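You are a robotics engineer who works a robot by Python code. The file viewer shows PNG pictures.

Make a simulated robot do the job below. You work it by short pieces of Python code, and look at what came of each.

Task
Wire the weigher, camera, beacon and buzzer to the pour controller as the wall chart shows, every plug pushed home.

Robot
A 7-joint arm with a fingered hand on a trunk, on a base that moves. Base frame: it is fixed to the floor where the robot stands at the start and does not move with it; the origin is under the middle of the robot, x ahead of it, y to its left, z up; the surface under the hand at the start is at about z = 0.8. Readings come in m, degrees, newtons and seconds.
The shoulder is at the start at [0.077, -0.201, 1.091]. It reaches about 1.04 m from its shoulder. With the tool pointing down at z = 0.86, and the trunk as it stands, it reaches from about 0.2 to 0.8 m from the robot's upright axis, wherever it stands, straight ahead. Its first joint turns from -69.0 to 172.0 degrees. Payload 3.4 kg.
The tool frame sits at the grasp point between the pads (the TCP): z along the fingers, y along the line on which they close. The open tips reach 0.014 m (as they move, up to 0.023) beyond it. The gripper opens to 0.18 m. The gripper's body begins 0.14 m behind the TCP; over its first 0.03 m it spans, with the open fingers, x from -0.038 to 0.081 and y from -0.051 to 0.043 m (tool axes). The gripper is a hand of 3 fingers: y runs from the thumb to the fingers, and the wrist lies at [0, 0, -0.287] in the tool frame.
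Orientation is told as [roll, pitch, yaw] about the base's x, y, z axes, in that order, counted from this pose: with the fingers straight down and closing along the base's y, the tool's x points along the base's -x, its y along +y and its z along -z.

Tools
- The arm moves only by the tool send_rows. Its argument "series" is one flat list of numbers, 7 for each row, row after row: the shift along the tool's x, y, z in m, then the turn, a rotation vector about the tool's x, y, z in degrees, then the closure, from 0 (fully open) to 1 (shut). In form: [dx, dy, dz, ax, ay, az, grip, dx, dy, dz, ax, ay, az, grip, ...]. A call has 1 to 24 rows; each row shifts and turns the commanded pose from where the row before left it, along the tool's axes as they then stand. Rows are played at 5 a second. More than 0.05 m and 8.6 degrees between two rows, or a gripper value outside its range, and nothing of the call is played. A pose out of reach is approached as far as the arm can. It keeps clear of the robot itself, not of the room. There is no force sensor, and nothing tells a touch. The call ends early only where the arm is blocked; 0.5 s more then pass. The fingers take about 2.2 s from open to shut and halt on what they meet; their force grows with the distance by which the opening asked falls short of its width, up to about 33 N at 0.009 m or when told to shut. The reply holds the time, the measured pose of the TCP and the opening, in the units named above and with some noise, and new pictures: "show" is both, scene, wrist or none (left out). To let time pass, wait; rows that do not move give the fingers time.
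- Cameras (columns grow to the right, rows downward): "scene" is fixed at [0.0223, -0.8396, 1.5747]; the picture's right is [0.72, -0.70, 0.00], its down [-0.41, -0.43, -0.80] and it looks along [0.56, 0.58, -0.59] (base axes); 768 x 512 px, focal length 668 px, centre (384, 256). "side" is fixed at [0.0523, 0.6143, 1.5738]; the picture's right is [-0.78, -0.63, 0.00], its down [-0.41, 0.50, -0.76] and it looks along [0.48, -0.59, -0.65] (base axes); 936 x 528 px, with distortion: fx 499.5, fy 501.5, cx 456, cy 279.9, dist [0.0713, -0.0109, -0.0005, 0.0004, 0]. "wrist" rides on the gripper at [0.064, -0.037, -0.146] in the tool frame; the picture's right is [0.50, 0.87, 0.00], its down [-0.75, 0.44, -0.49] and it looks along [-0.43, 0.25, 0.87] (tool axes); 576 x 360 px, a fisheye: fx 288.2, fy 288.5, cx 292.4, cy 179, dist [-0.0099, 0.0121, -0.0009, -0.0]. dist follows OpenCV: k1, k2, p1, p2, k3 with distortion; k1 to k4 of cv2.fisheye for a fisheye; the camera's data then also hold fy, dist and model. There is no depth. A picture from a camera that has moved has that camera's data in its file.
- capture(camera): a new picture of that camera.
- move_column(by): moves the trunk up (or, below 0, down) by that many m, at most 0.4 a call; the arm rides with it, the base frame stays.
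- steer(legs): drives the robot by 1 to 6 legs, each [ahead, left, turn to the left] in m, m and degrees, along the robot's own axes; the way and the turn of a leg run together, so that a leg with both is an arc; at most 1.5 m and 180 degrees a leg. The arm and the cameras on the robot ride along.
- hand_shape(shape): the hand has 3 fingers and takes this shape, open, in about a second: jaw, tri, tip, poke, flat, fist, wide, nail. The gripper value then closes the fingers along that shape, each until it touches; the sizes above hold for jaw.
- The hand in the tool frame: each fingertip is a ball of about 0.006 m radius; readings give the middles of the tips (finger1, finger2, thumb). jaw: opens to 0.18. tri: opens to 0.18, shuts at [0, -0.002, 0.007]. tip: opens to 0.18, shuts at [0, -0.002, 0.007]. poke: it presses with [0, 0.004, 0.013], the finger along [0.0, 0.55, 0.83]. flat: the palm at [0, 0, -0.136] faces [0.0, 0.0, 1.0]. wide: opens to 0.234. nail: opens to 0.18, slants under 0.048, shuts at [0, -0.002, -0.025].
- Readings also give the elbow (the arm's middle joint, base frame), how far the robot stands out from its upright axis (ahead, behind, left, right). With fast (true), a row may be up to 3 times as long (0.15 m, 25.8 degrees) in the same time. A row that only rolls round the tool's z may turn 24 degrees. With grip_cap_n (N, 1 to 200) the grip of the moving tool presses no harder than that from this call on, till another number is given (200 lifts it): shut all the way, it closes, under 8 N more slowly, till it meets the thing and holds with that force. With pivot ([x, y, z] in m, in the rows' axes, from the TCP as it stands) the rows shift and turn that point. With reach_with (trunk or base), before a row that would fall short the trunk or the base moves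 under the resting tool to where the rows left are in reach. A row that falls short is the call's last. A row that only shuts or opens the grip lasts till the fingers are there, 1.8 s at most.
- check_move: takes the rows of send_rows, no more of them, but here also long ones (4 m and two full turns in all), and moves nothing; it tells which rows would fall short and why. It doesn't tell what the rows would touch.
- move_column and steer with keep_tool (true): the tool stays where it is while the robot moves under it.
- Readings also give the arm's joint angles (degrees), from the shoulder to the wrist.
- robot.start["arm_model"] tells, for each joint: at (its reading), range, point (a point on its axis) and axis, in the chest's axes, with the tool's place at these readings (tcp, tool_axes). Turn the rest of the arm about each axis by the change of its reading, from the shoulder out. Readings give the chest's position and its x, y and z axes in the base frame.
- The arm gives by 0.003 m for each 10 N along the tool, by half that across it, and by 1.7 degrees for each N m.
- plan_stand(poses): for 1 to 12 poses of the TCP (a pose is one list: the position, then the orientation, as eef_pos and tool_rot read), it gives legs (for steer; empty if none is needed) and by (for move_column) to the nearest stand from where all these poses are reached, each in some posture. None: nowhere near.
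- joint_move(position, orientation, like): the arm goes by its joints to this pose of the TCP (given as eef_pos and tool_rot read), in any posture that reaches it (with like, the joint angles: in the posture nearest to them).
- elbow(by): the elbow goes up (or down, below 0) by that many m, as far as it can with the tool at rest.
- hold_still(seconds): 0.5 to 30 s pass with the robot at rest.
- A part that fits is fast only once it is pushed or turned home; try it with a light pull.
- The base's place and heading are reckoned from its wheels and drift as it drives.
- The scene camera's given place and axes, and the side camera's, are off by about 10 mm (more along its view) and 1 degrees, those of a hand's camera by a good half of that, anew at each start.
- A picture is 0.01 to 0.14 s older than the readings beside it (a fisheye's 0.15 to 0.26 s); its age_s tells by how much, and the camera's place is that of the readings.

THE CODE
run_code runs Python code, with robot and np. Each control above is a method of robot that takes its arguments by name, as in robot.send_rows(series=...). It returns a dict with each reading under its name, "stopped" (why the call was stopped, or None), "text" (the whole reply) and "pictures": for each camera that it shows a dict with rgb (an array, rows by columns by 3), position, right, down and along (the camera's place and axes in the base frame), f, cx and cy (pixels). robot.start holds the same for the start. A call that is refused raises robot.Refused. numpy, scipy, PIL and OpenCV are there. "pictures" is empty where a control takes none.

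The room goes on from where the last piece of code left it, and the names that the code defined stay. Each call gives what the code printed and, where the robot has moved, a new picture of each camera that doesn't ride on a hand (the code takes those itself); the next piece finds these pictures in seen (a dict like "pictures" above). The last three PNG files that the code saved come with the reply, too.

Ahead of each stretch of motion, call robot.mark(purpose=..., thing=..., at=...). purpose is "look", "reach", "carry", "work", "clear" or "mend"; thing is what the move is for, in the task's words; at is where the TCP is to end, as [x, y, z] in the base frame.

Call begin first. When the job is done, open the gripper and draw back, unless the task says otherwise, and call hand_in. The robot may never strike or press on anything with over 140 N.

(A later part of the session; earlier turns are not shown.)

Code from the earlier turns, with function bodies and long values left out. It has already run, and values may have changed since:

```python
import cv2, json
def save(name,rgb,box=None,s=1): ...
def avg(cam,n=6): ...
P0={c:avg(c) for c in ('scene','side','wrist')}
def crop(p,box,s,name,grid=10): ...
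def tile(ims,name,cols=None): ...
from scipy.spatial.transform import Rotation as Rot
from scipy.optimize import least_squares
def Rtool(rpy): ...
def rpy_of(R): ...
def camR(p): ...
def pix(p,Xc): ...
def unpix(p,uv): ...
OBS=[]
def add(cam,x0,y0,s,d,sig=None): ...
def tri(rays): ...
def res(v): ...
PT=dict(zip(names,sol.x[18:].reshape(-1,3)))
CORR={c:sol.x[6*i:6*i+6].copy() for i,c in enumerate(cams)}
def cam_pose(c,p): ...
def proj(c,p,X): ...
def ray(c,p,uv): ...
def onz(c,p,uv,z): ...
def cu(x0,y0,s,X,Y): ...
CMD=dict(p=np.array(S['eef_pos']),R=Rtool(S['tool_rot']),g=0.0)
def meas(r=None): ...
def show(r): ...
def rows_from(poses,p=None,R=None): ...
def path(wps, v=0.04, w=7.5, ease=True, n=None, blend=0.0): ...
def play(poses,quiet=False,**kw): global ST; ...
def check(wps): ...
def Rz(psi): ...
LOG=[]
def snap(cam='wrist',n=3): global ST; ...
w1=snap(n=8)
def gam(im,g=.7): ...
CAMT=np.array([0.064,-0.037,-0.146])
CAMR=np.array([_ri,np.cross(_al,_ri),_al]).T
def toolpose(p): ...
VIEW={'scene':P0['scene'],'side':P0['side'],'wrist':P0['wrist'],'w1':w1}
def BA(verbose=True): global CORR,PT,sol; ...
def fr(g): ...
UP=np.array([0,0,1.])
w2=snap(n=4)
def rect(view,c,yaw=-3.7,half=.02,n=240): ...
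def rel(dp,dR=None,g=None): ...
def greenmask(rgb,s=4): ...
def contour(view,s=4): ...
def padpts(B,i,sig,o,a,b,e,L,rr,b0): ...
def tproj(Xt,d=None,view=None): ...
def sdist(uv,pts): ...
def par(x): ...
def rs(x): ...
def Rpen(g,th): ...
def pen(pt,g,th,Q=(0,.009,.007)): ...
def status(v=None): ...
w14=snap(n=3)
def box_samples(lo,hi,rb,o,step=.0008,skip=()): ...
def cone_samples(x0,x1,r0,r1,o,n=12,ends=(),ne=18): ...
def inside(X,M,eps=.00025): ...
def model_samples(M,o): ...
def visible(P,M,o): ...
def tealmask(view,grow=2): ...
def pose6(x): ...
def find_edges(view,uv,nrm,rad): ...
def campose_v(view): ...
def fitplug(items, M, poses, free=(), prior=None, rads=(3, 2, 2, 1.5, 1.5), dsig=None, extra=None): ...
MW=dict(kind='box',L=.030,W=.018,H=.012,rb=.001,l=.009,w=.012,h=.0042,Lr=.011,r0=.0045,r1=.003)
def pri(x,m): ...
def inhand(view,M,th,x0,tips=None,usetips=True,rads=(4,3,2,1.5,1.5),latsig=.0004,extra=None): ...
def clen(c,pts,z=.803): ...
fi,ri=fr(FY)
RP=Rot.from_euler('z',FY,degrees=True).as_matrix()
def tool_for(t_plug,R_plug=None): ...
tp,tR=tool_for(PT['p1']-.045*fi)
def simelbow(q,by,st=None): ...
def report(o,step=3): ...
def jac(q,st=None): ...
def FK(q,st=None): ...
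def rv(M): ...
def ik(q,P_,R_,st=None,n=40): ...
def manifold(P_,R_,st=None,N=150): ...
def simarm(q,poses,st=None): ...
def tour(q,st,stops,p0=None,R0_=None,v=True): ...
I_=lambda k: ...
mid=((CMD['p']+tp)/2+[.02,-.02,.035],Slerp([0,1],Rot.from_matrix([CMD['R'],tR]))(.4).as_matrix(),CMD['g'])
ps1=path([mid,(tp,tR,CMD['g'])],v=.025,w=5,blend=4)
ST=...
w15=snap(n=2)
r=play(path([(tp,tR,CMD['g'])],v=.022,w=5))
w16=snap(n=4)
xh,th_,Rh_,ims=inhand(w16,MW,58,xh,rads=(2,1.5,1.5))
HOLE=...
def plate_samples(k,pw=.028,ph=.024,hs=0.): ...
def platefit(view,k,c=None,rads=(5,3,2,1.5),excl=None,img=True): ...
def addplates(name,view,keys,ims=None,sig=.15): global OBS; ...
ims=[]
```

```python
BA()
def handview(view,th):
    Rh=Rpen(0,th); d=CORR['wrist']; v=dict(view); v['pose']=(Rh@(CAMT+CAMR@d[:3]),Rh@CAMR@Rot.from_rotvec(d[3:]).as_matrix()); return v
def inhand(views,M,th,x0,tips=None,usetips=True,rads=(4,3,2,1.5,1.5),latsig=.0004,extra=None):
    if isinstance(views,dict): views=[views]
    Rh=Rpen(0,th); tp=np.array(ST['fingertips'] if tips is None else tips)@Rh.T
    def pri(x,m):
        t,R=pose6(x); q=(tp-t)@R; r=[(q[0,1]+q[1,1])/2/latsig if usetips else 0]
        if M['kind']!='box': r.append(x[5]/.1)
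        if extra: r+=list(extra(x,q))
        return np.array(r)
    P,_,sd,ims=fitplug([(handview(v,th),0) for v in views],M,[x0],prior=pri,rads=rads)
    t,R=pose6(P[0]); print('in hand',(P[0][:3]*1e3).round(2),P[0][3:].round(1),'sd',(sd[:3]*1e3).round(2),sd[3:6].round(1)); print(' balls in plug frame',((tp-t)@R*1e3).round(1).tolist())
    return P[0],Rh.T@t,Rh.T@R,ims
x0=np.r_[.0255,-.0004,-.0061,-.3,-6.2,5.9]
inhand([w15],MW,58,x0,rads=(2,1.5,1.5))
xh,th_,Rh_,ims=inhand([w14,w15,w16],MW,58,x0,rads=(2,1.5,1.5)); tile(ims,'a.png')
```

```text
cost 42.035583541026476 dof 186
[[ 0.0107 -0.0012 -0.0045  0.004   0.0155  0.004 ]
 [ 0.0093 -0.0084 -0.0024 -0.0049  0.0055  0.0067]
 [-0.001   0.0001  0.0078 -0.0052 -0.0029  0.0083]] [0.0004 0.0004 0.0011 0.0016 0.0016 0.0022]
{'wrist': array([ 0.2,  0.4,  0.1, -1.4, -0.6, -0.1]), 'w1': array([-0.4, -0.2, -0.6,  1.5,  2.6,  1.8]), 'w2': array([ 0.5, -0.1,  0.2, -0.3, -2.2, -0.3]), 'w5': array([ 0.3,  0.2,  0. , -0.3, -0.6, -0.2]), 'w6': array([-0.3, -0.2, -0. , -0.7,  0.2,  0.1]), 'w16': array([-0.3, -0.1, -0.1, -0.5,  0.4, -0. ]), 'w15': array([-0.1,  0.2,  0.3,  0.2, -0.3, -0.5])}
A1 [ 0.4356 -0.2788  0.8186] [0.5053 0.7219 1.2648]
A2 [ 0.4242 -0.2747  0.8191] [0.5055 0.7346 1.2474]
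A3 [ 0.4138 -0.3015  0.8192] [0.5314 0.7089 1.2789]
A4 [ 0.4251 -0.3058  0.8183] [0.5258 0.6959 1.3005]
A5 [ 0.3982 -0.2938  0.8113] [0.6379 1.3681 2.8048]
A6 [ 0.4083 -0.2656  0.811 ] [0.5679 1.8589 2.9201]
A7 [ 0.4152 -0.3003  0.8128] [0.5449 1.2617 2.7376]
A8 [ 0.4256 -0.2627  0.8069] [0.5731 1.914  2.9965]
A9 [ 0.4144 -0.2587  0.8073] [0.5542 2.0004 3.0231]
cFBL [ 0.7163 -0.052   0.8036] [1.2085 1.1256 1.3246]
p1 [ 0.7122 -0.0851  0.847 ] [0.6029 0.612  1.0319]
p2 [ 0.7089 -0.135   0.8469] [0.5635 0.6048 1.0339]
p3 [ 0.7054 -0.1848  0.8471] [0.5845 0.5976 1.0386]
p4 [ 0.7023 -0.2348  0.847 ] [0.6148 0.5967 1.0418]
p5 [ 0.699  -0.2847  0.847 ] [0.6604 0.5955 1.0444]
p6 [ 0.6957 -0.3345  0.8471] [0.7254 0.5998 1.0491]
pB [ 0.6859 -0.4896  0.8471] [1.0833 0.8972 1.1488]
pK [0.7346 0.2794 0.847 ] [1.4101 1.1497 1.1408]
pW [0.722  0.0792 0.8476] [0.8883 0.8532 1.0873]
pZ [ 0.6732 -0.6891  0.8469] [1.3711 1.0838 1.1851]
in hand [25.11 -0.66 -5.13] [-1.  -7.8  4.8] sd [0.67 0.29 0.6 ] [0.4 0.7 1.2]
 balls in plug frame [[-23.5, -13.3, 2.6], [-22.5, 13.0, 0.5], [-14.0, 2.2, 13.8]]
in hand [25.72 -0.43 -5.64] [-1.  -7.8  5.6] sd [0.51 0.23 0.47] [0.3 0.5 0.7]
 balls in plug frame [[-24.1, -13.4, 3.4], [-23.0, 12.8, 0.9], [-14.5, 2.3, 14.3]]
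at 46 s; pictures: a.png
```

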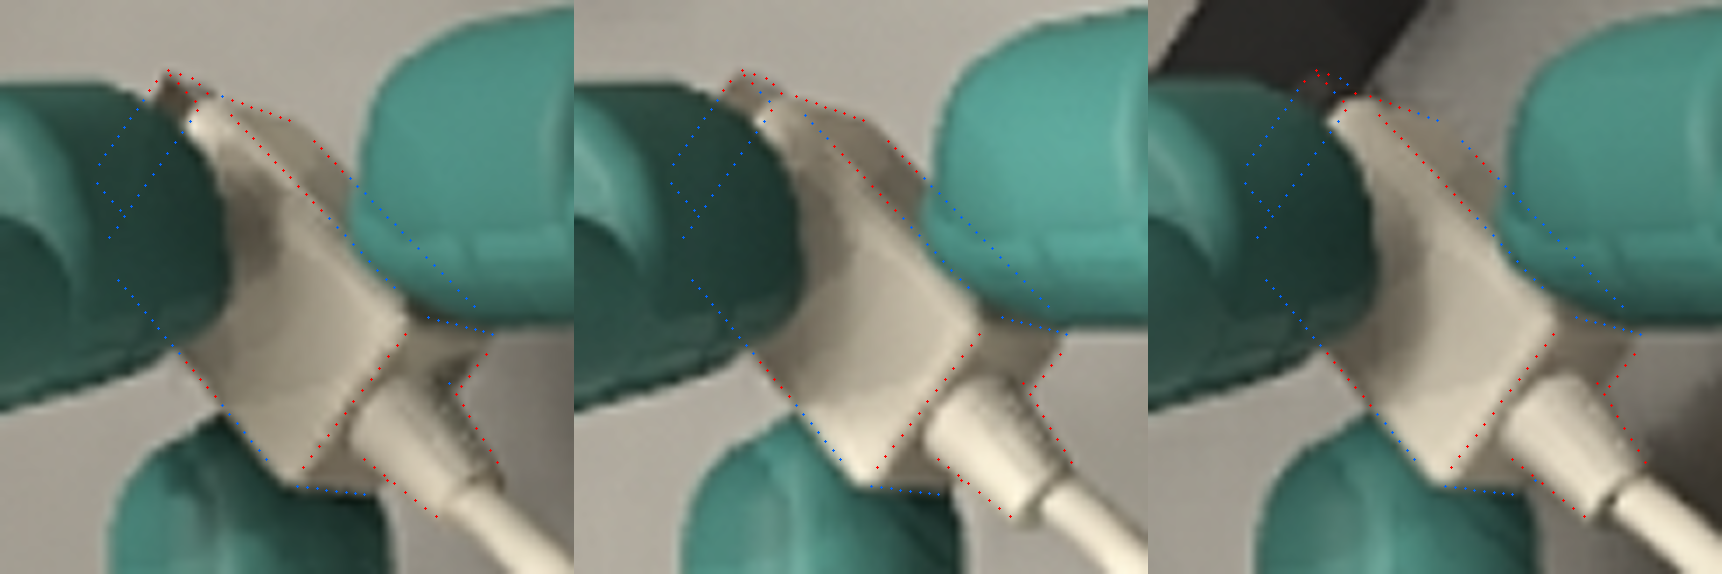

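```python
def locate(view,keys,ims=None,quiet=False):
    # refine the camera pose from socket plates; returns true tool pose
    o,Rc=cam_pose('wrist',view); Ob=[]
    for k in keys:
        u,c,dd,hs,ws,im=platefit(view,k,rads=(4,2.5,1.5)); 
        if ws>12: Ob.append((PT[k],u,.15*max(1,(60/ws)**.5),dd,ws))
        if not quiet: print('  plate',k,((c-PT[k])*1e3).round(1),round(ws))
        if ims is not None: ims.append(im)
    def rs(x):
        R=Rc@Rot.from_rotvec(x[3:]).as_matrix(); r=[x[:3]/.0007,x[3:]/.0015]
        for X,u,s,dd,ws in Ob: r.append((pix(view,(X-o-x[:3])@R)[0]-u)/s)
        return np.concatenate(r)
    x=least_squares(rs,np.zeros(6),x_scale=.001).x; o=o+x[:3]; Rc=Rc@Rot.from_rotvec(x[3:]).as_matrix(); d=CORR['wrist']
    R=Rc@(CAMR@Rot.from_rotvec(d[3:]).as_matrix()).T; p=o-R@(CAMT+CAMR@d[:3]); view['tool']=(p,R); view['rpose']=(o,Rc)
    return p,R
def rel_socket(p,R,k,M):
    t=p+R@th_; Rp=R@Rh_; tip=t+Rp[:,0]*M['l']; e=RP.T@(tip-PT[k]); a=Rot.from_matrix(RP.T@Rp).as_euler('ZYX',degrees=True)
    print('  tip in socket frame (fwd,left,up) mm',(e*1e3).round(2),'yaw,pitch,roll',a.round(1)); return e,a
def aim(p,R,k,M,tipfwd,dl=0,du=0,rot=True):
    # commanded pose that puts the tip at tipfwd, using the present true pose p,R
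    if rot:
        Rp=R@Rh_; Rd=RP
        if M['kind']!='box':
            ax=np.cross(Rp[:,0],fi); Rd=Rot.from_rotvec(ax).as_matrix()@Rp
        Rn=Rd@Rh_.T
    else: Rn=R
    tipT=th_+Rh_[:,0]*M['l']; pn=PT[k]+tipfwd*fi-dl*ri+du*UP-Rn@tipT
    return CMD['p']+pn-p,Rn@R.T@CMD['R'],CMD['g']
FY=np.degrees(np.arctan2(-(PT['p1']-PT['p6'])[0],(PT['p1']-PT['p6'])[1])); fi,ri=fr(FY); RP=Rot.from_euler('z',FY,degrees=True).as_matrix(); print(FY)
p,R=locate(w16,['p1','p2','pW']); rel_socket(p,R,'p1',MW); print(p-CMD['p'])
r=play(path([aim(p,R,'p1',MW,-.005)],v=.008))
w17=snap(n=4); status(w17); ims=[]; p,R=locate(w17,['p1','p2','pW'],ims); rel_socket(p,R,'p1',MW); print(p-CMD['p'])
tile(ims,'a.png'); tile([crop(w17,(230,80,340,190),7,None),crop(snap('side',4),(400,220,460,290),11,None)],'b.png')
```

```text
-3.7902082578139127
  plate p1 [-0.5 -0.1  0.9] 89
  plate p2 [0.4 0.  0.2] 92
  plate pW [ 2.7  2.7 -1.6] 28
  tip in socket frame (fwd,left,up) mm [-36.27   0.35   3.48] yaw,pitch,roll [-0.4 -1.6 -0.5]
[0.0011 0.0003 0.0024]
t 47.9 pos [0.6704, -0.0813, 0.8558] rot [-50.1, 5.4, 86.8] w 0.0241 stop None
  tips [[0.0137, 0.0051, 0.0048], [-0.0126, 0.0041, 0.0059], [-0.0007, -0.0107, 0.0044]] q [98.2, 36.2, -86.8, 117.9, -141.9, 91.0, 80.5]
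  err mm [-2.0951  0.6118  2.1057] deg [ 0.03  0.09 -0.24]
  FK [ 0.669  -0.0765  0.8597] [-50.41   5.58  86.88] elbow [0.4045, -0.4012, 1.0792]
  cam-tool [ 0.6711 -0.0815  0.8538] [-50.16   5.37  86.8 ]
  plate p1 [-2.9 -1.   2.2] 45
  plate p2 [-1.2 -0.4  0.6] 92
  plate pW [ 0.6  1.  -1.1] 28
  tip in socket frame (fwd,left,up) mm [-6.95  0.22 -2.15] yaw,pitch,roll [-0.3 -0.1  0.2]
[-0.0008  0.0008  0.0002]
at 48 s; pictures: scene, side, a.png, b.png
```

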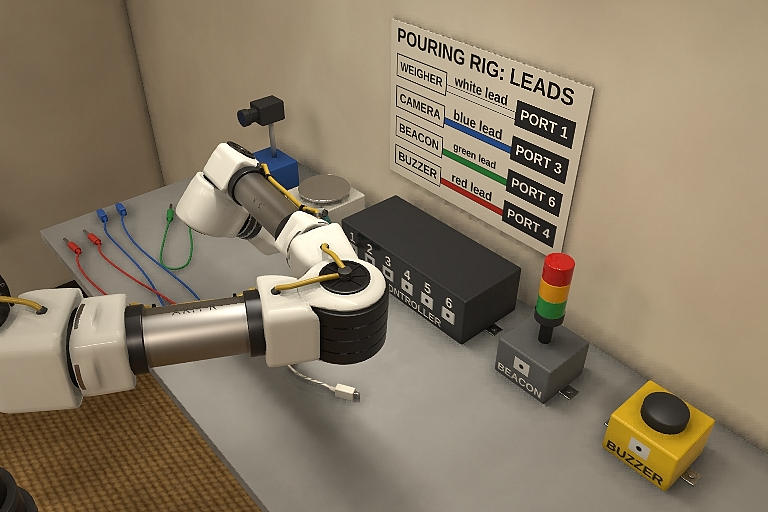

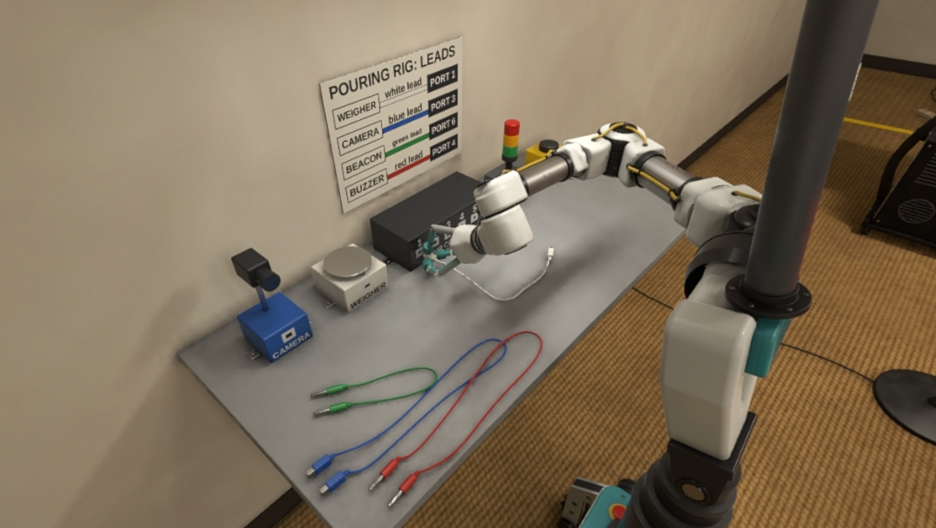

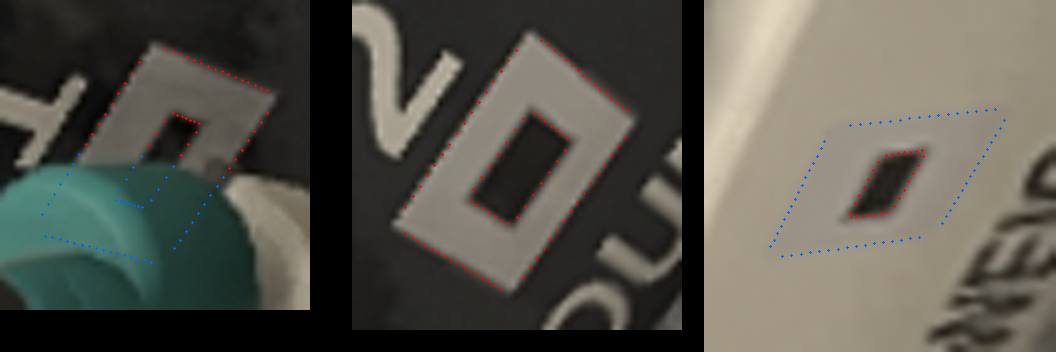

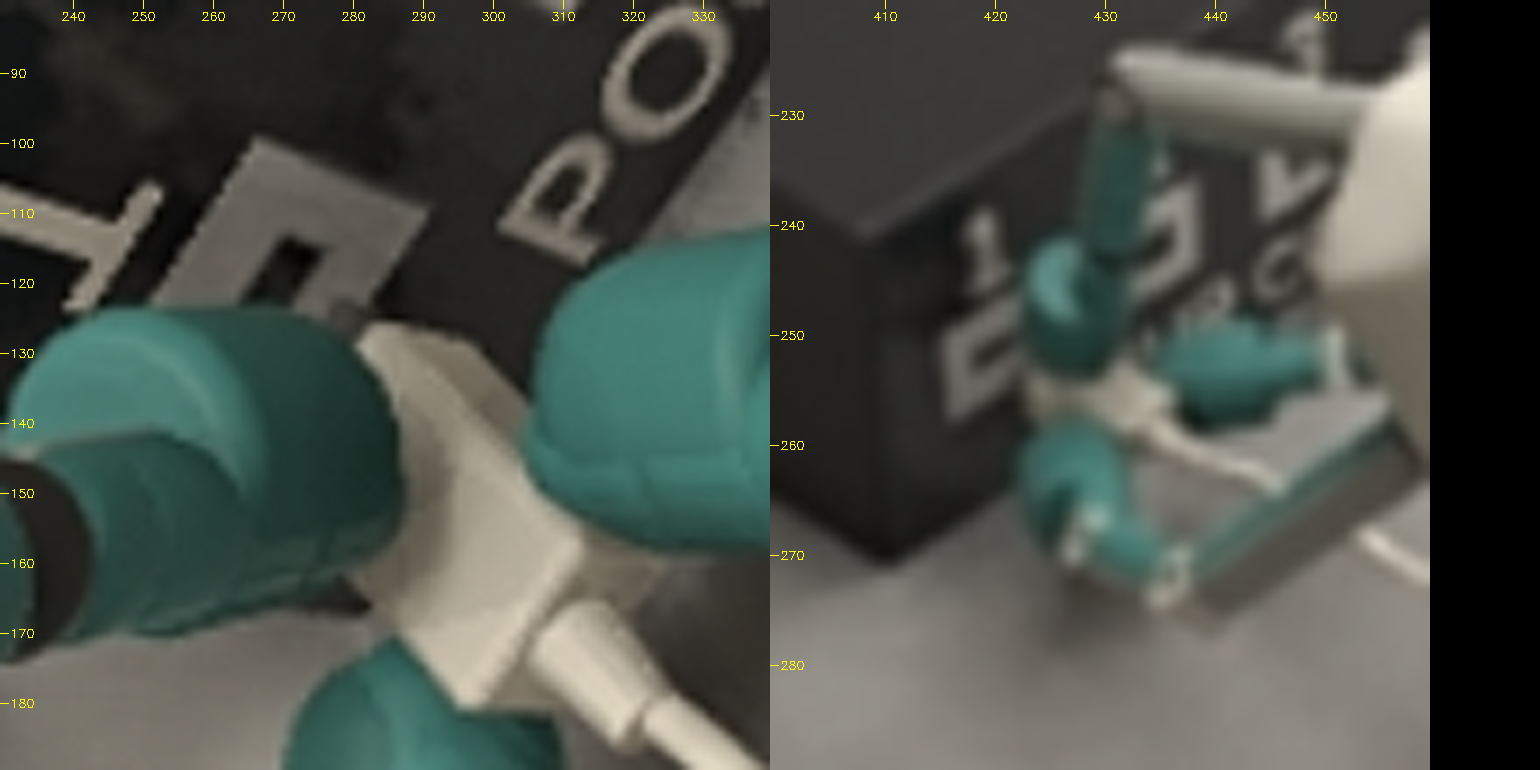

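```python
robot.mark(purpose='work',thing='white lead plug into port 1',at=list(CMD['p']+.016*fi))
r=play(path([aim(p,R,'p1',MW,-.0015,rot=False)],v=.003,ease=False))
w18=snap(n=4); status(w18); ims=[]; p,R=locate(w18,['p1','p2','pW'],ims); rel_socket(p,R,'p1',MW); print(p-CMD['p'])
tile([crop(w18,(230,80,340,190),7,None),crop(snap('side',4),(400,220,460,290),11,None)],'b.png')
```

```text
t 48.6 pos [0.6764, -0.0801, 0.8569] rot [-50.2, 5.3, 86.8] w 0.0241 stop None
  tips [[0.0137, 0.0051, 0.0048], [-0.0126, 0.0041, 0.0059], [-0.0007, -0.0107, 0.0044]] q [98.3, 36.1, -86.6, 117.0, -141.7, 90.6, 80.0]
  err mm [-1.5212  2.3885  1.0578] deg [ 0.12 -0.01 -0.23]
  FK [ 0.6741 -0.077   0.8615] [-50.39   5.53  86.71] elbow [0.4065, -0.4035, 1.0796]
  cam-tool [ 0.677  -0.0821  0.8571] [-50.32   5.28  86.72]
  plate p1 [-2.2 -1.   4. ] 37
  plate p2 [-0.3 -0.5  2. ] 92
  plate pW [1.  0.8 1. ] 28
  tip in socket frame (fwd,left,up) mm [-1.64 -0.06 -0.47] yaw,pitch,roll [-0.4 -0.2  0.2]
[-0.001   0.0008 -0.0004]
at 49 s; pictures: scene, side, b.png
```

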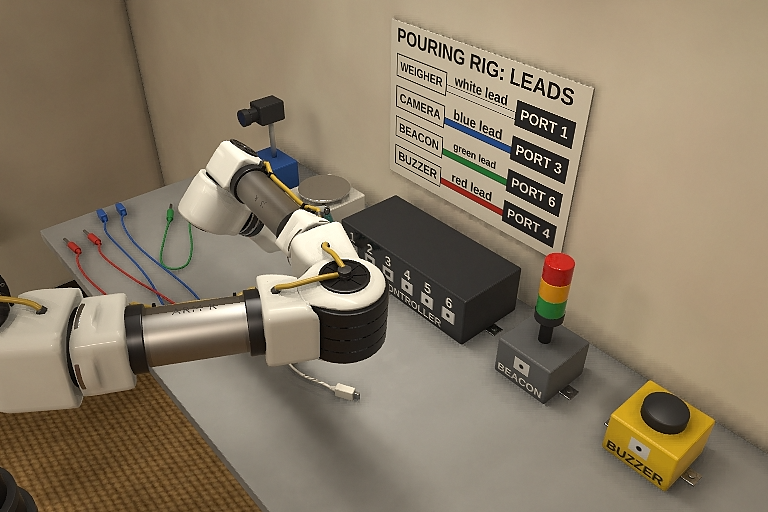

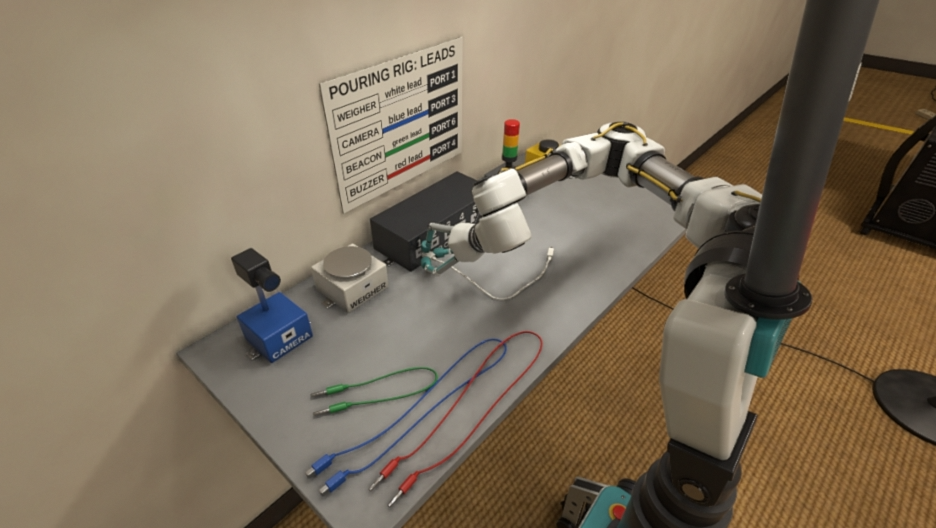

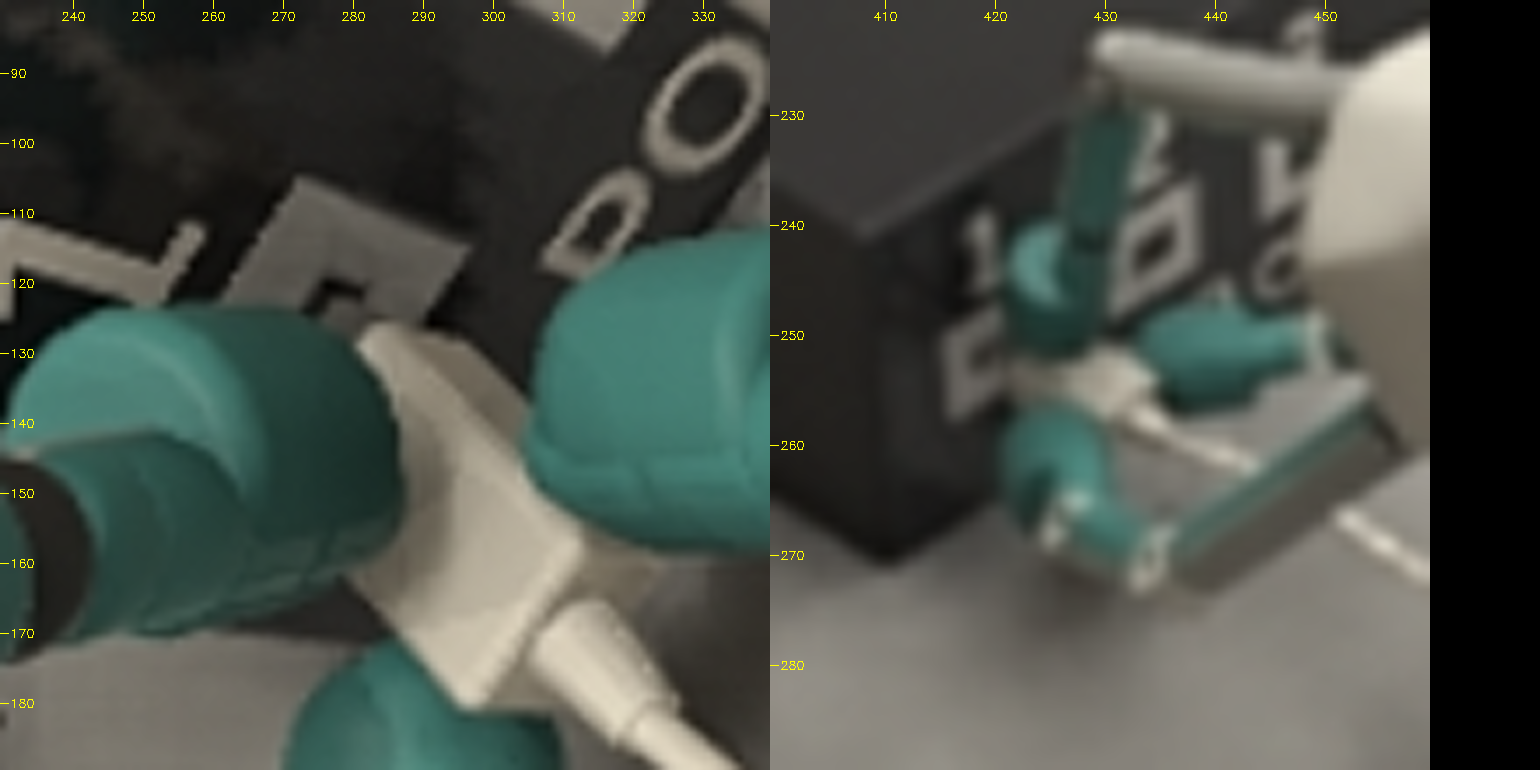

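```python
r=play(path([rel(.0005*UP+.002*fi),rel(.0005*UP+.0075*fi)],v=.002,ease=False))
w19=snap(n=4); status(w19); p,R=locate(w19,['p2','pW']); rel_socket(p,R,'p1',MW); print(p-CMD['p'])
tile([crop(w19,(230,80,340,190),7,None),crop(snap('side',4),(400,220,460,290),11,None)],'b.png')
```

```text
t 49.8 pos [0.6824, -0.0806, 0.8582] rot [-50.1, 5.3, 86.8] w 0.0244 stop None
  tips [[0.0146, 0.0056, 0.0043], [-0.0124, 0.0051, 0.0057], [-0.0007, -0.0107, 0.0044]] q [98.3, 36.0, -86.4, 116.1, -141.5, 89.9, 79.2]
  err mm [-3.0048  2.3843  1.8578] deg [ 0.13  0.09 -0.24]
  FK [ 0.6787 -0.076   0.8626] [-50.31   5.53  86.97] elbow [0.4065, -0.4008, 1.0813]
  cam-tool [ 0.682  -0.0801  0.858 ] [-50.12   5.35  86.87]
  plate p2 [-0.7  0.8  0.6] 92
  plate pW [-0.3  1.2  0.2] 28
  tip in socket frame (fwd,left,up) mm [3.78 1.14 1.7 ] yaw,pitch,roll [-0.3 -0.   0.1]
[-0.0029  0.0021  0.0014]
at 50 s; pictures: scene, side, b.png
```

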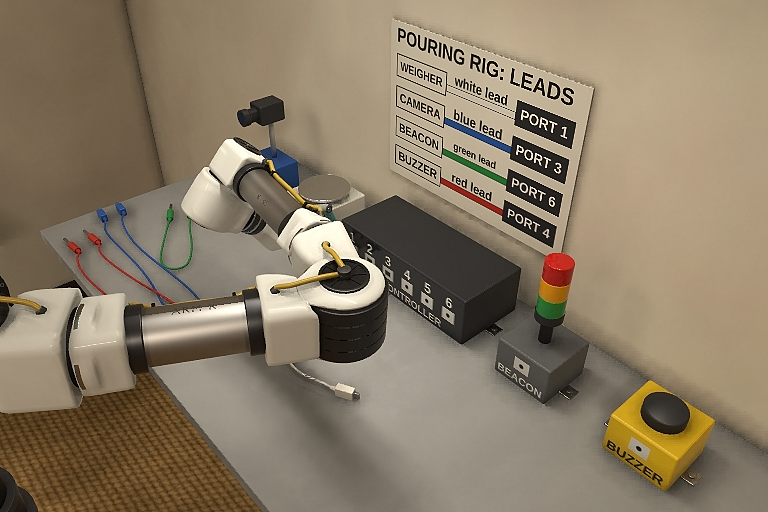

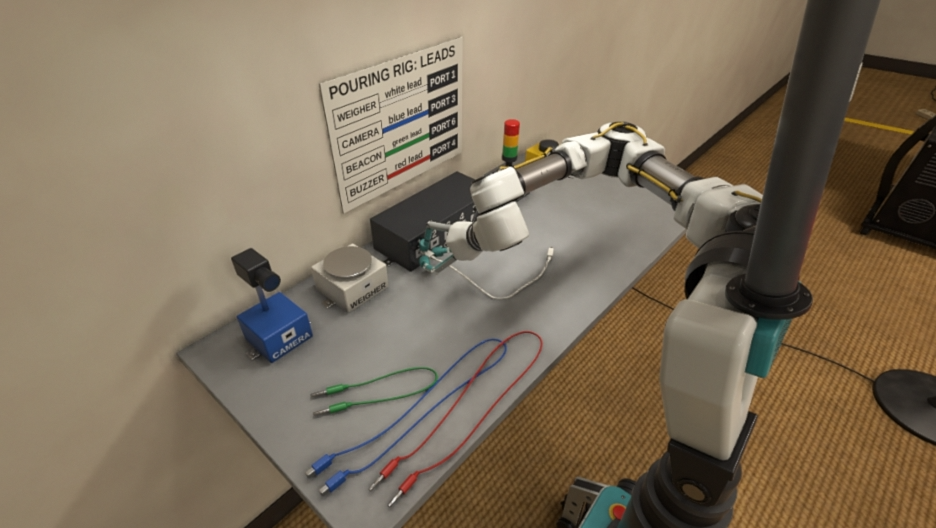

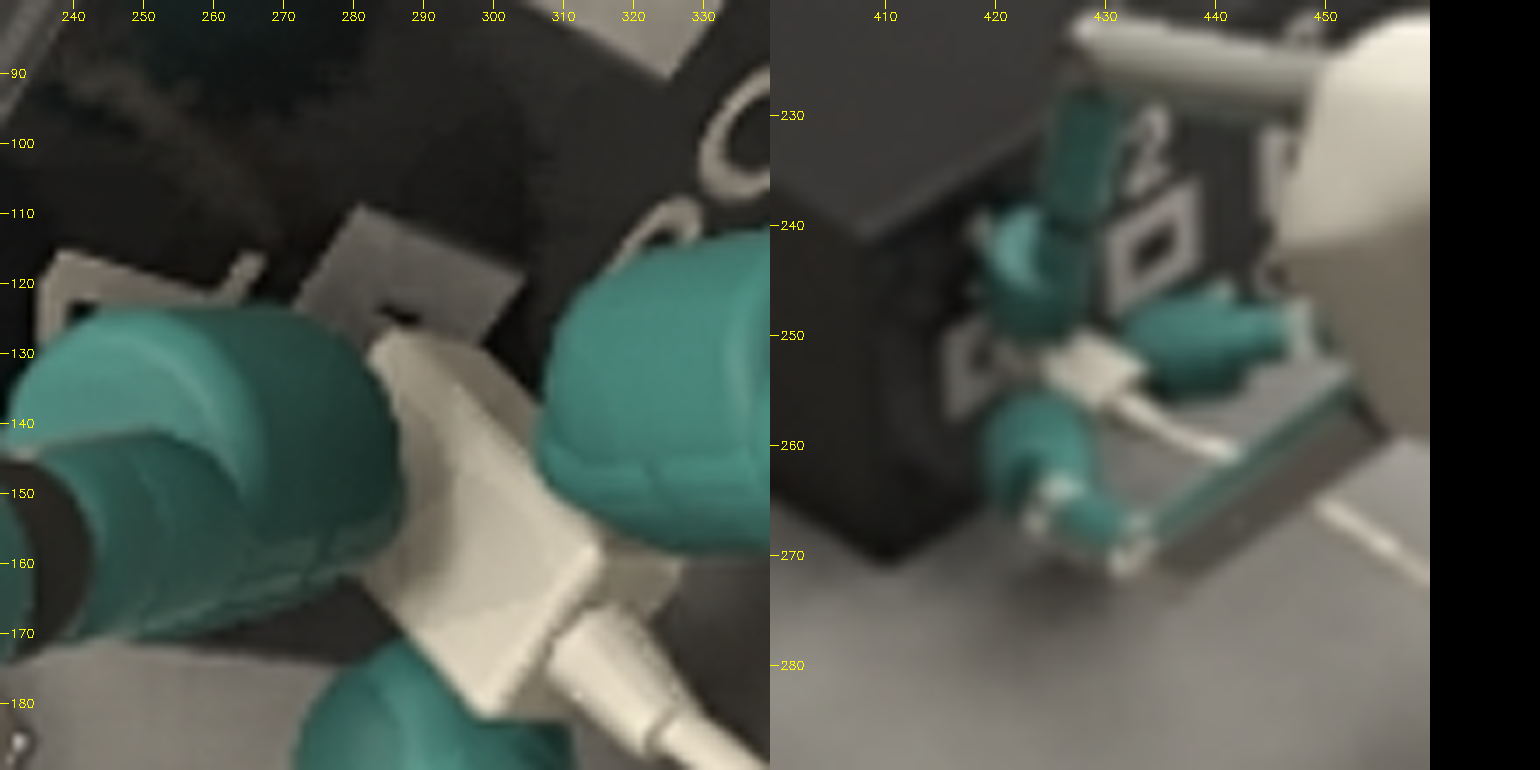

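```python
xh0=xh.copy()
xh,th_,Rh_,ims=inhand([w19],MW,58,xh0+[-.0008,0,-.0008,0,0,0],rads=(3,2,1.5,1.5)); tile(ims,'a.png')
p,R=locate(w19,['p1','p2','pW']); rel_socket(p,R,'p1',MW)
```

```text
in hand [23.49 -1.23 -4.44] [-0.9 -9.9  6.8] sd [0.6  0.3  0.63] [0.5 0.9 1.1]
 balls in plug frame [[-22.7, -13.5, 2.9], [-21.8, 13.3, -0.7], [-12.0, 3.3, 13.1]]
  plate p1 [-2.4  0.4  2.4] 33
  plate p2 [-0.7  0.8  0.6] 92
  plate pW [-0.3  1.2  0.2] 28
  tip in socket frame (fwd,left,up) mm [1.85 0.44 3.48] yaw,pitch,roll [-0.1 -2.1  1.3]
at 50 s; pictures: a.png
```

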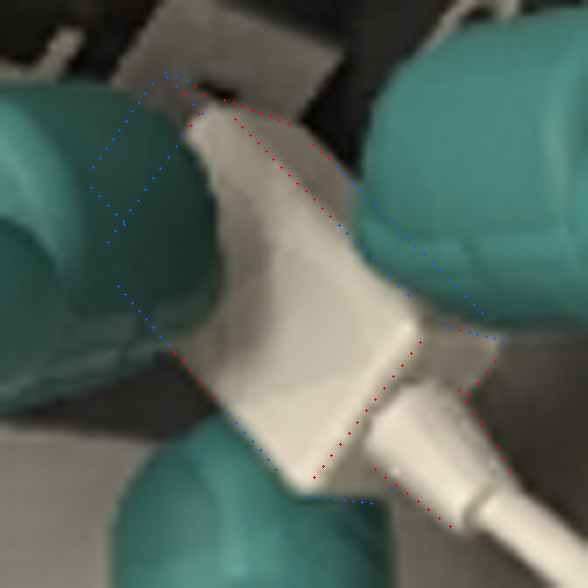

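```python
r=play(path([rel(-.0012*UP+.0007*ri+.002*fi),rel(-.0016*UP+.001*ri+.0065*fi)],v=.002,ease=False))
w20=snap(n=4); status(w20); p,R=locate(w20,['p2','pW']); print(p-CMD['p'])
xh,th_,Rh_,ims=inhand([w20],MW,58,xh,rads=(3,2,1.5,1.5)); rel_socket(p,R,'p1',MW)
tile([crop(w20,(230,80,340,190),7,None),crop(snap('side',4),(400,220,460,290),11,None)],'b.png')
```

```text
t 51.0 pos [0.6913, -0.0825, 0.8565] rot [-50.2, 5.3, 86.9] w 0.0238 stop None
  tips [[0.0122, 0.0059, 0.0047], [-0.0103, 0.0044, 0.0051], [-0.0007, -0.0107, 0.0044]] q [99.3, 36.0, -87.5, 114.7, -141.2, 88.4, 79.0]
  err mm [-0.5245  1.9118  1.7578] deg [ 0.12 -0.01 -0.13]
  FK [ 0.6872 -0.0795  0.8606] [-50.38   5.59  86.89] elbow [0.4064, -0.4002, 1.0818]
  cam-tool [ 0.6912 -0.0837  0.8564] [-50.23   5.5   86.81]
  plate p2 [-1.  -0.3  1.8] 92
  plate pW [ 0.3  0.4 -0.1] 28
[-0.0006  0.0012  0.0012]
in hand [16.97 -2.34 -1.57] [ -5.4 -22.    8.4] sd [0.78 0.61 1.12] [1.2 2.7 3. ]
 balls in plug frame [[-16.2, -11.2, 1.8], [-16.7, 11.3, -0.1], [-4.1, 3.9, 10.2]]
  tip in socket frame (fwd,left,up) mm [ 4.23 -2.56  7.57] yaw,pitch,roll [ -3.2 -14.7   2. ]
at 51 s; pictures: scene, side, b.png
```

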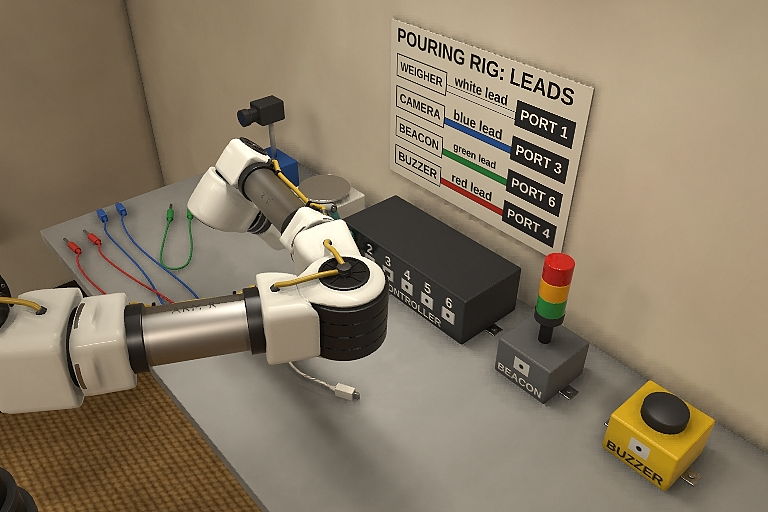

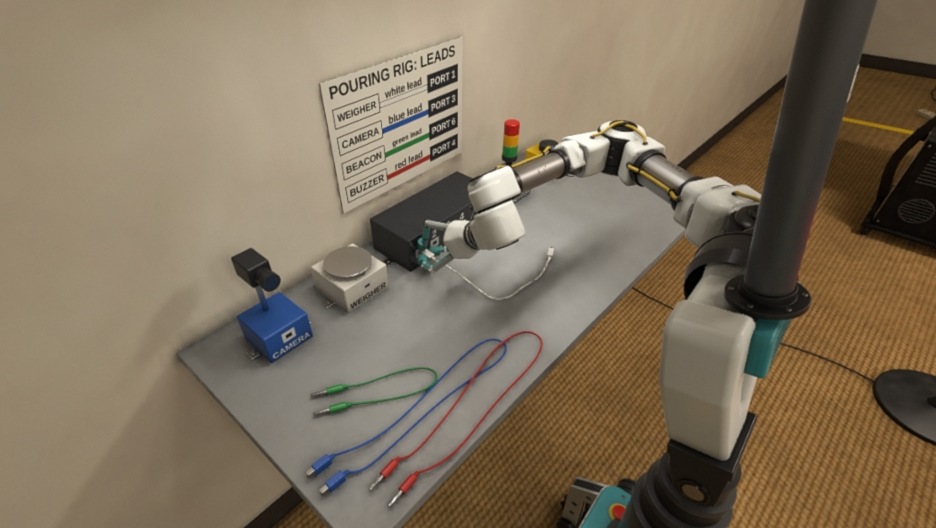

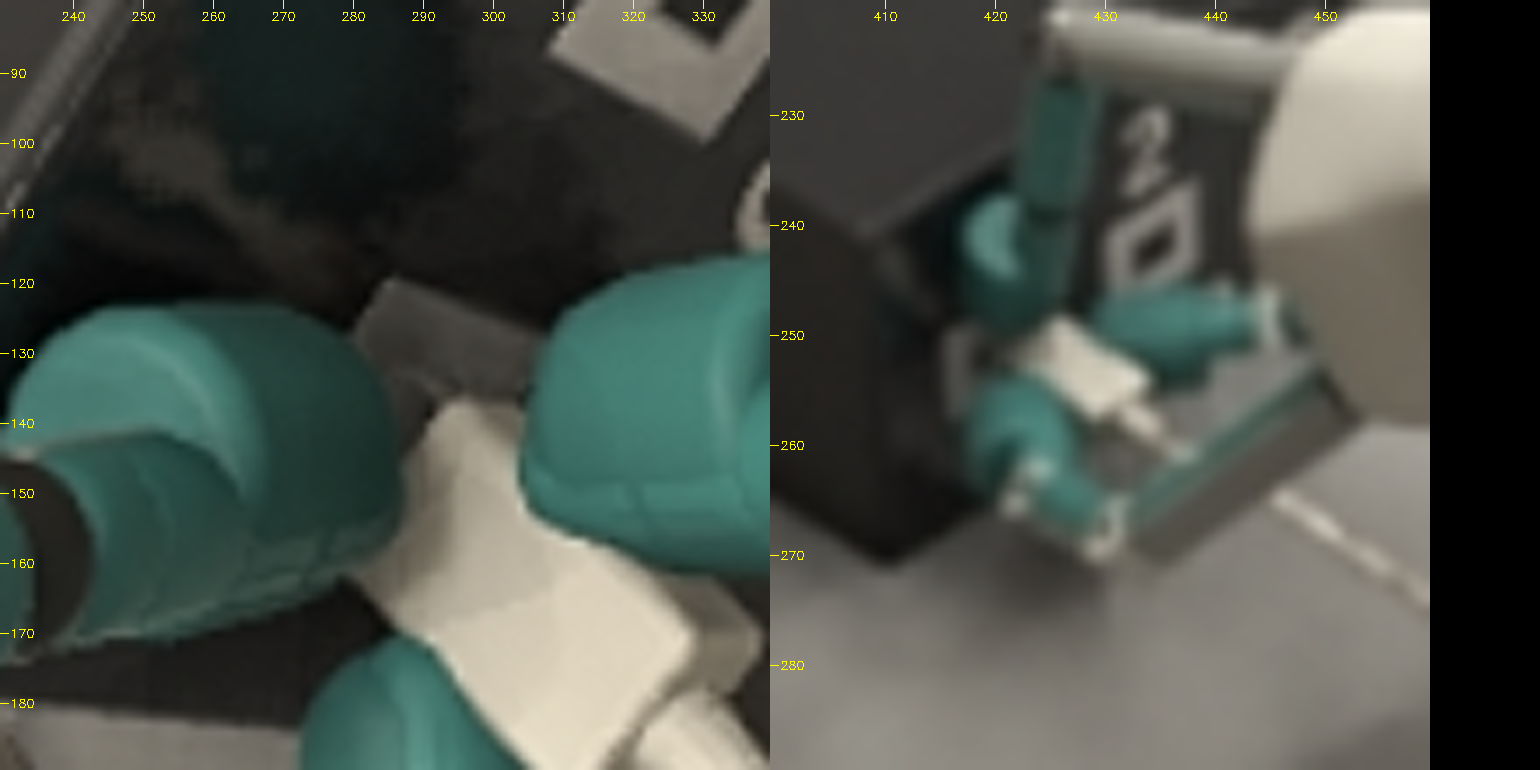

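```python
sd20=snap('side',8)
crop(w20,(260,105,370,215),10,'a.png')
xh,th_,Rh_,ims=inhand([w20],MW,58,np.r_[.015,-.001,-.0085,-1,-8,5.6],rads=(5,4,3,2,1.5,1.5),usetips=False); rel_socket(p,R,'p1',MW); tile(ims,'b.png')
```

```text
in hand [14.33 -0.63 -5.69] [ -0.8 -13.4   5.7] sd [0.63 0.37 0.65] [0.5 0.9 1.5]
 balls in plug frame [[-13.4, -11.6, 2.5], [-12.3, 10.9, 1.1], [-1.9, 2.6, 13.0]]
  tip in socket frame (fwd,left,up) mm [ 1.31 -0.71  2.32] yaw,pitch,roll [ 0.3 -5.7  0.1]
at 51 s; pictures: a.png, b.png
```

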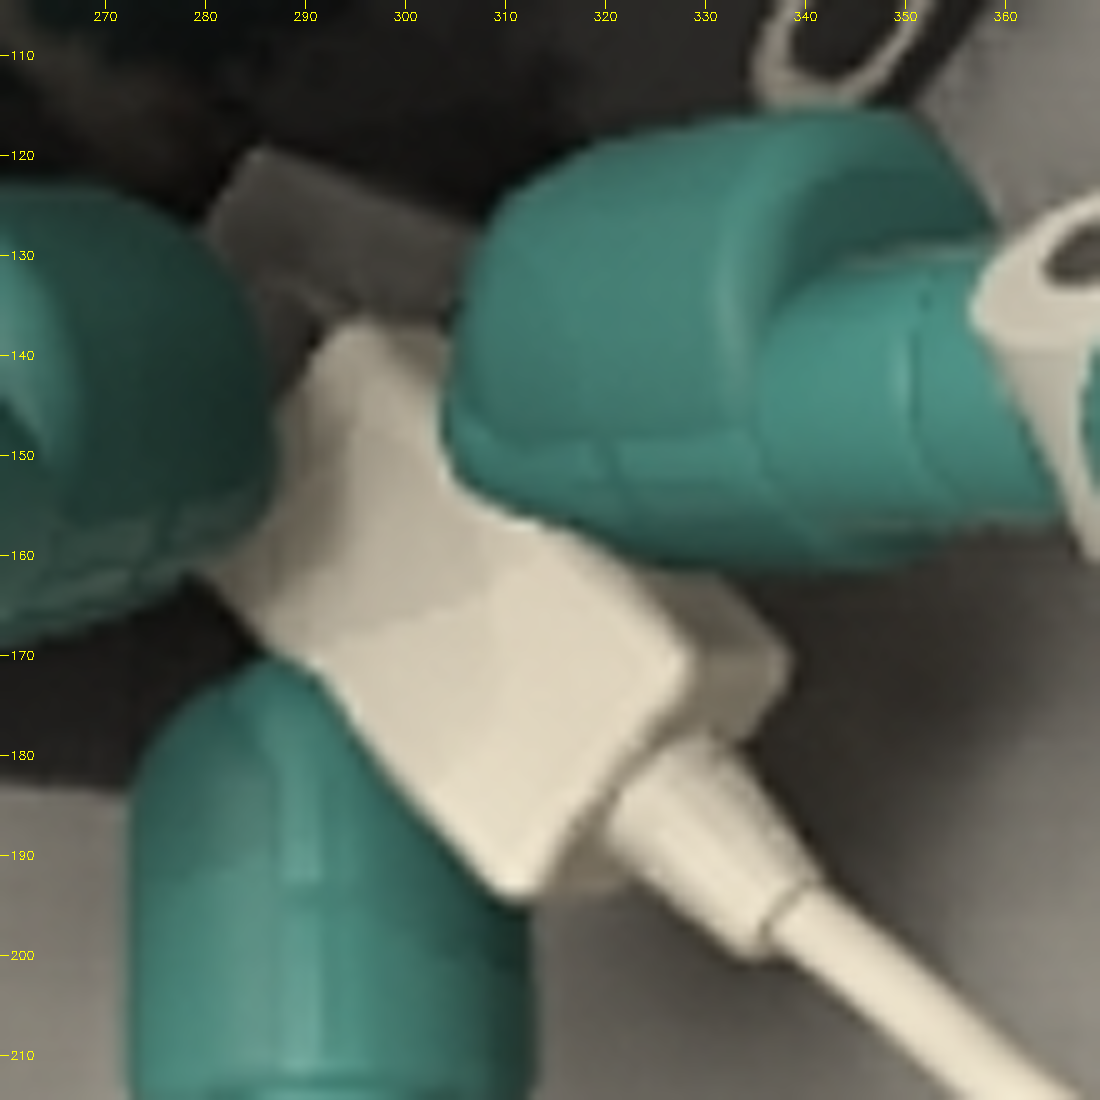

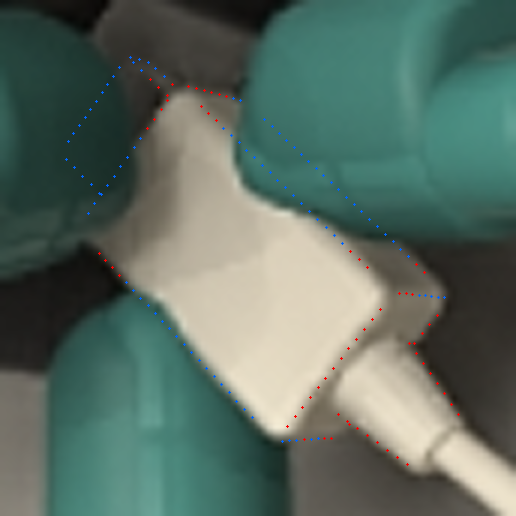

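```python
def worldfit(wv,others,M,k,x0=None,rads=(2,1.5,1.5),extra=None):
    # plug pose in the socket frame from the wrist view and fixed views
    items=[]
    for v in [wv]+list(others):
        if v is None: continue
        o,Rc=v['rpose'] if 'rpose' in v else cam_pose(v['cam'],v); u=dict(v); u['pose']=(RP.T@(o-PT[k]),RP.T@Rc); items.append((u,0))
    if x0 is None:
        p,R=wv['tool']; x0=np.r_[RP.T@(p+R@th_-PT[k]),Rot.from_matrix(RP.T@R@Rh_).as_euler('ZYX',degrees=True)]
    if M['kind']!='box': x0[5]=0
    def pri(x,m): return np.r_[x[5]/.1 if M['kind']!='box' else 0,[] if extra is None else extra(x)]
    P,_,sd,ims=fitplug(items,M,[x0],prior=pri,rads=rads); t,R=pose6(P[0])
    print('  body front',(t*1e3).round(2),'tip',((t+R[:,0]*M['l'])*1e3).round(2),'ypr',P[0][3:].round(1),'sd',(sd[:3]*1e3).round(2),sd[3:6].round(1)); return P[0],ims
x,ims=worldfit(w20,[sd20],MW,'p1'); tile(ims,'a.png')
sd19=[v for v in LOG if v['cam']=='side' and v['id']>w19['id']][0]; sd18=[v for v in LOG if v['cam']=='side' and v['id']>w18['id']][0]
x,ims=worldfit(w19,[sd19],MW,'p1',np.r_[-.007,0,.002,0,-2,0]); x,ims2=worldfit(w18,[sd18],MW,'p1',np.r_[-.0106,0,-.0005,0,0,0]); tile(ims+ims2,'b.png',2)
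for k in ['p1','p2','p3']: print(k,proj('side',sd20,PT[k]),[o[2] for o in OBS if o[0]=='side' and o[1]==k],platefit(P0['side'],k,rads=(1.5,1.5))[0])
```

```text
body front [-7.08 -0.48  0.75] tip [ 1.87 -0.46  1.76] ypr [ 0.1 -6.4  0.5] sd [0.41 0.26 0.6 ] [0.4 0.9 1.5]
  body front [-9.7  -0.33  4.59] tip [-0.71 -0.11  4.3 ] ypr [ 1.4  1.8 -1.2] sd [0.52 0.21 0.67] [0.4 1.1 1. ]
  body front [-15.18  -1.68   4.78] tip [-6.19 -1.43  4.51] ypr [ 1.6  1.7 -1.5] sd [0.44 0.19 0.55] [0.4 0.7 0.9]
p1 [[419.6523 251.3083]] [array([419.6429, 251.5   ])] [419.7946 251.4734]
p2 [[434.1819 242.1222]] [array([434.2143, 242.3571])] [434.3829 242.1705]
p3 [[448.077  233.2959]] [array([448.0714, 233.3571])] [448.2059 233.3565]
at 51 s; pictures: a.png, b.png
```

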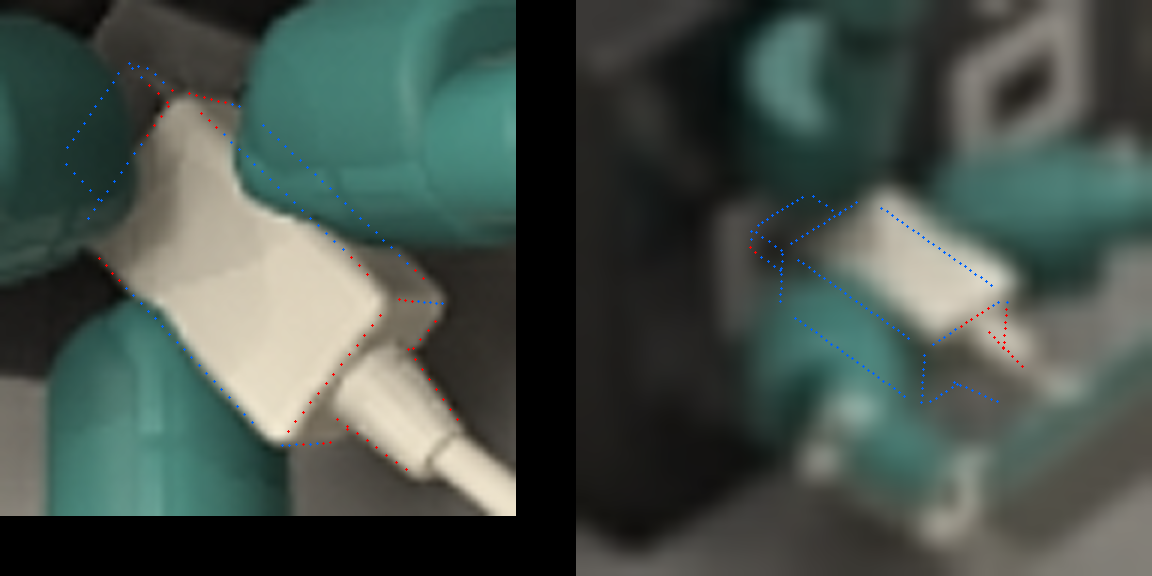

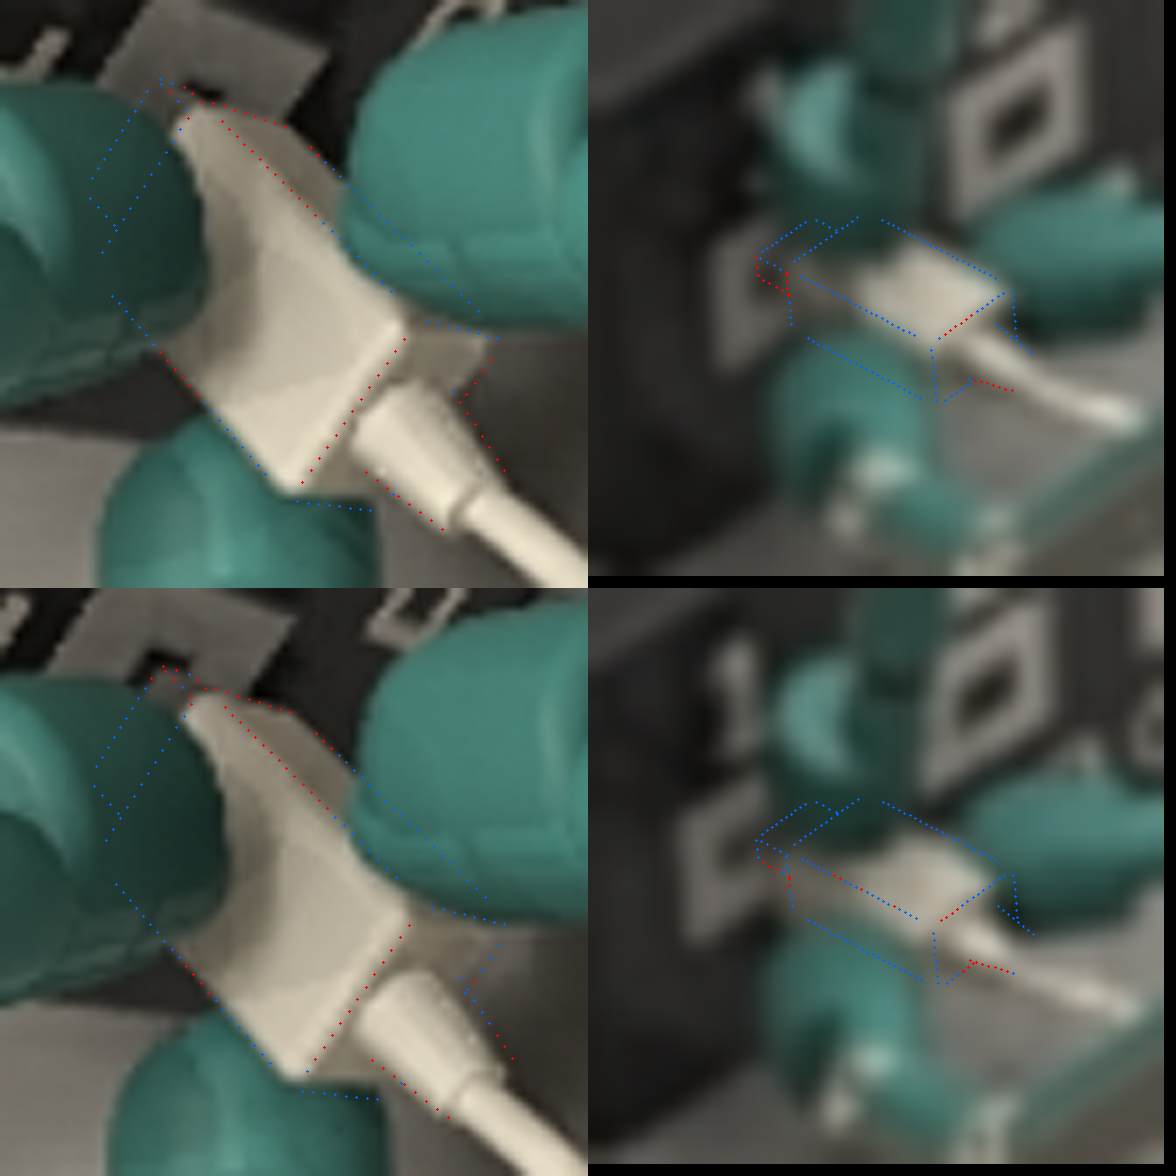

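```python
def wire(view,M,t,R,box,s,col=(255,0,0),im=None):
    o,Rc=view['rpose'] if 'rpose' in view else cam_pose(view['cam'],view)
    ol=R.T@(o-t); P,T=model_samples(M,ol); P=P[visible(P,M,ol)]; uv=pix(view,(P@R.T+t-o)@Rc)
    if im is None: im=crop(view,box,s,None,0)
    for u in uv: cv2.circle(im,tuple(((u-box[:2]+.5)*s).astype(int)),1,col,-1)
    return im
def sockpose(k,x): t,R=pose6(x); return PT[k]+RP@t,RP@R
box=np.array([412,238,447,270]); ims=[]
for sv_,x in ((sd18,np.r_[-.0106,0,-.0005,-.4,-.2,.2]),(sd18,np.r_[-.0152,-.0017,.0048,1.6,1.7,-1.5]),(sd19,np.r_[-.0071,.0005,.0031,-.1,-2.1,1.3]),(sd20,np.r_[-.0076,-.0007,.0014,.3,-5.7,.1])):
    ims.append(wire(sv_,MW,*sockpose('p1',x),box,20))
tile(ims,'a.png',2)
```

```text
at 51 s; pictures: a.png
```

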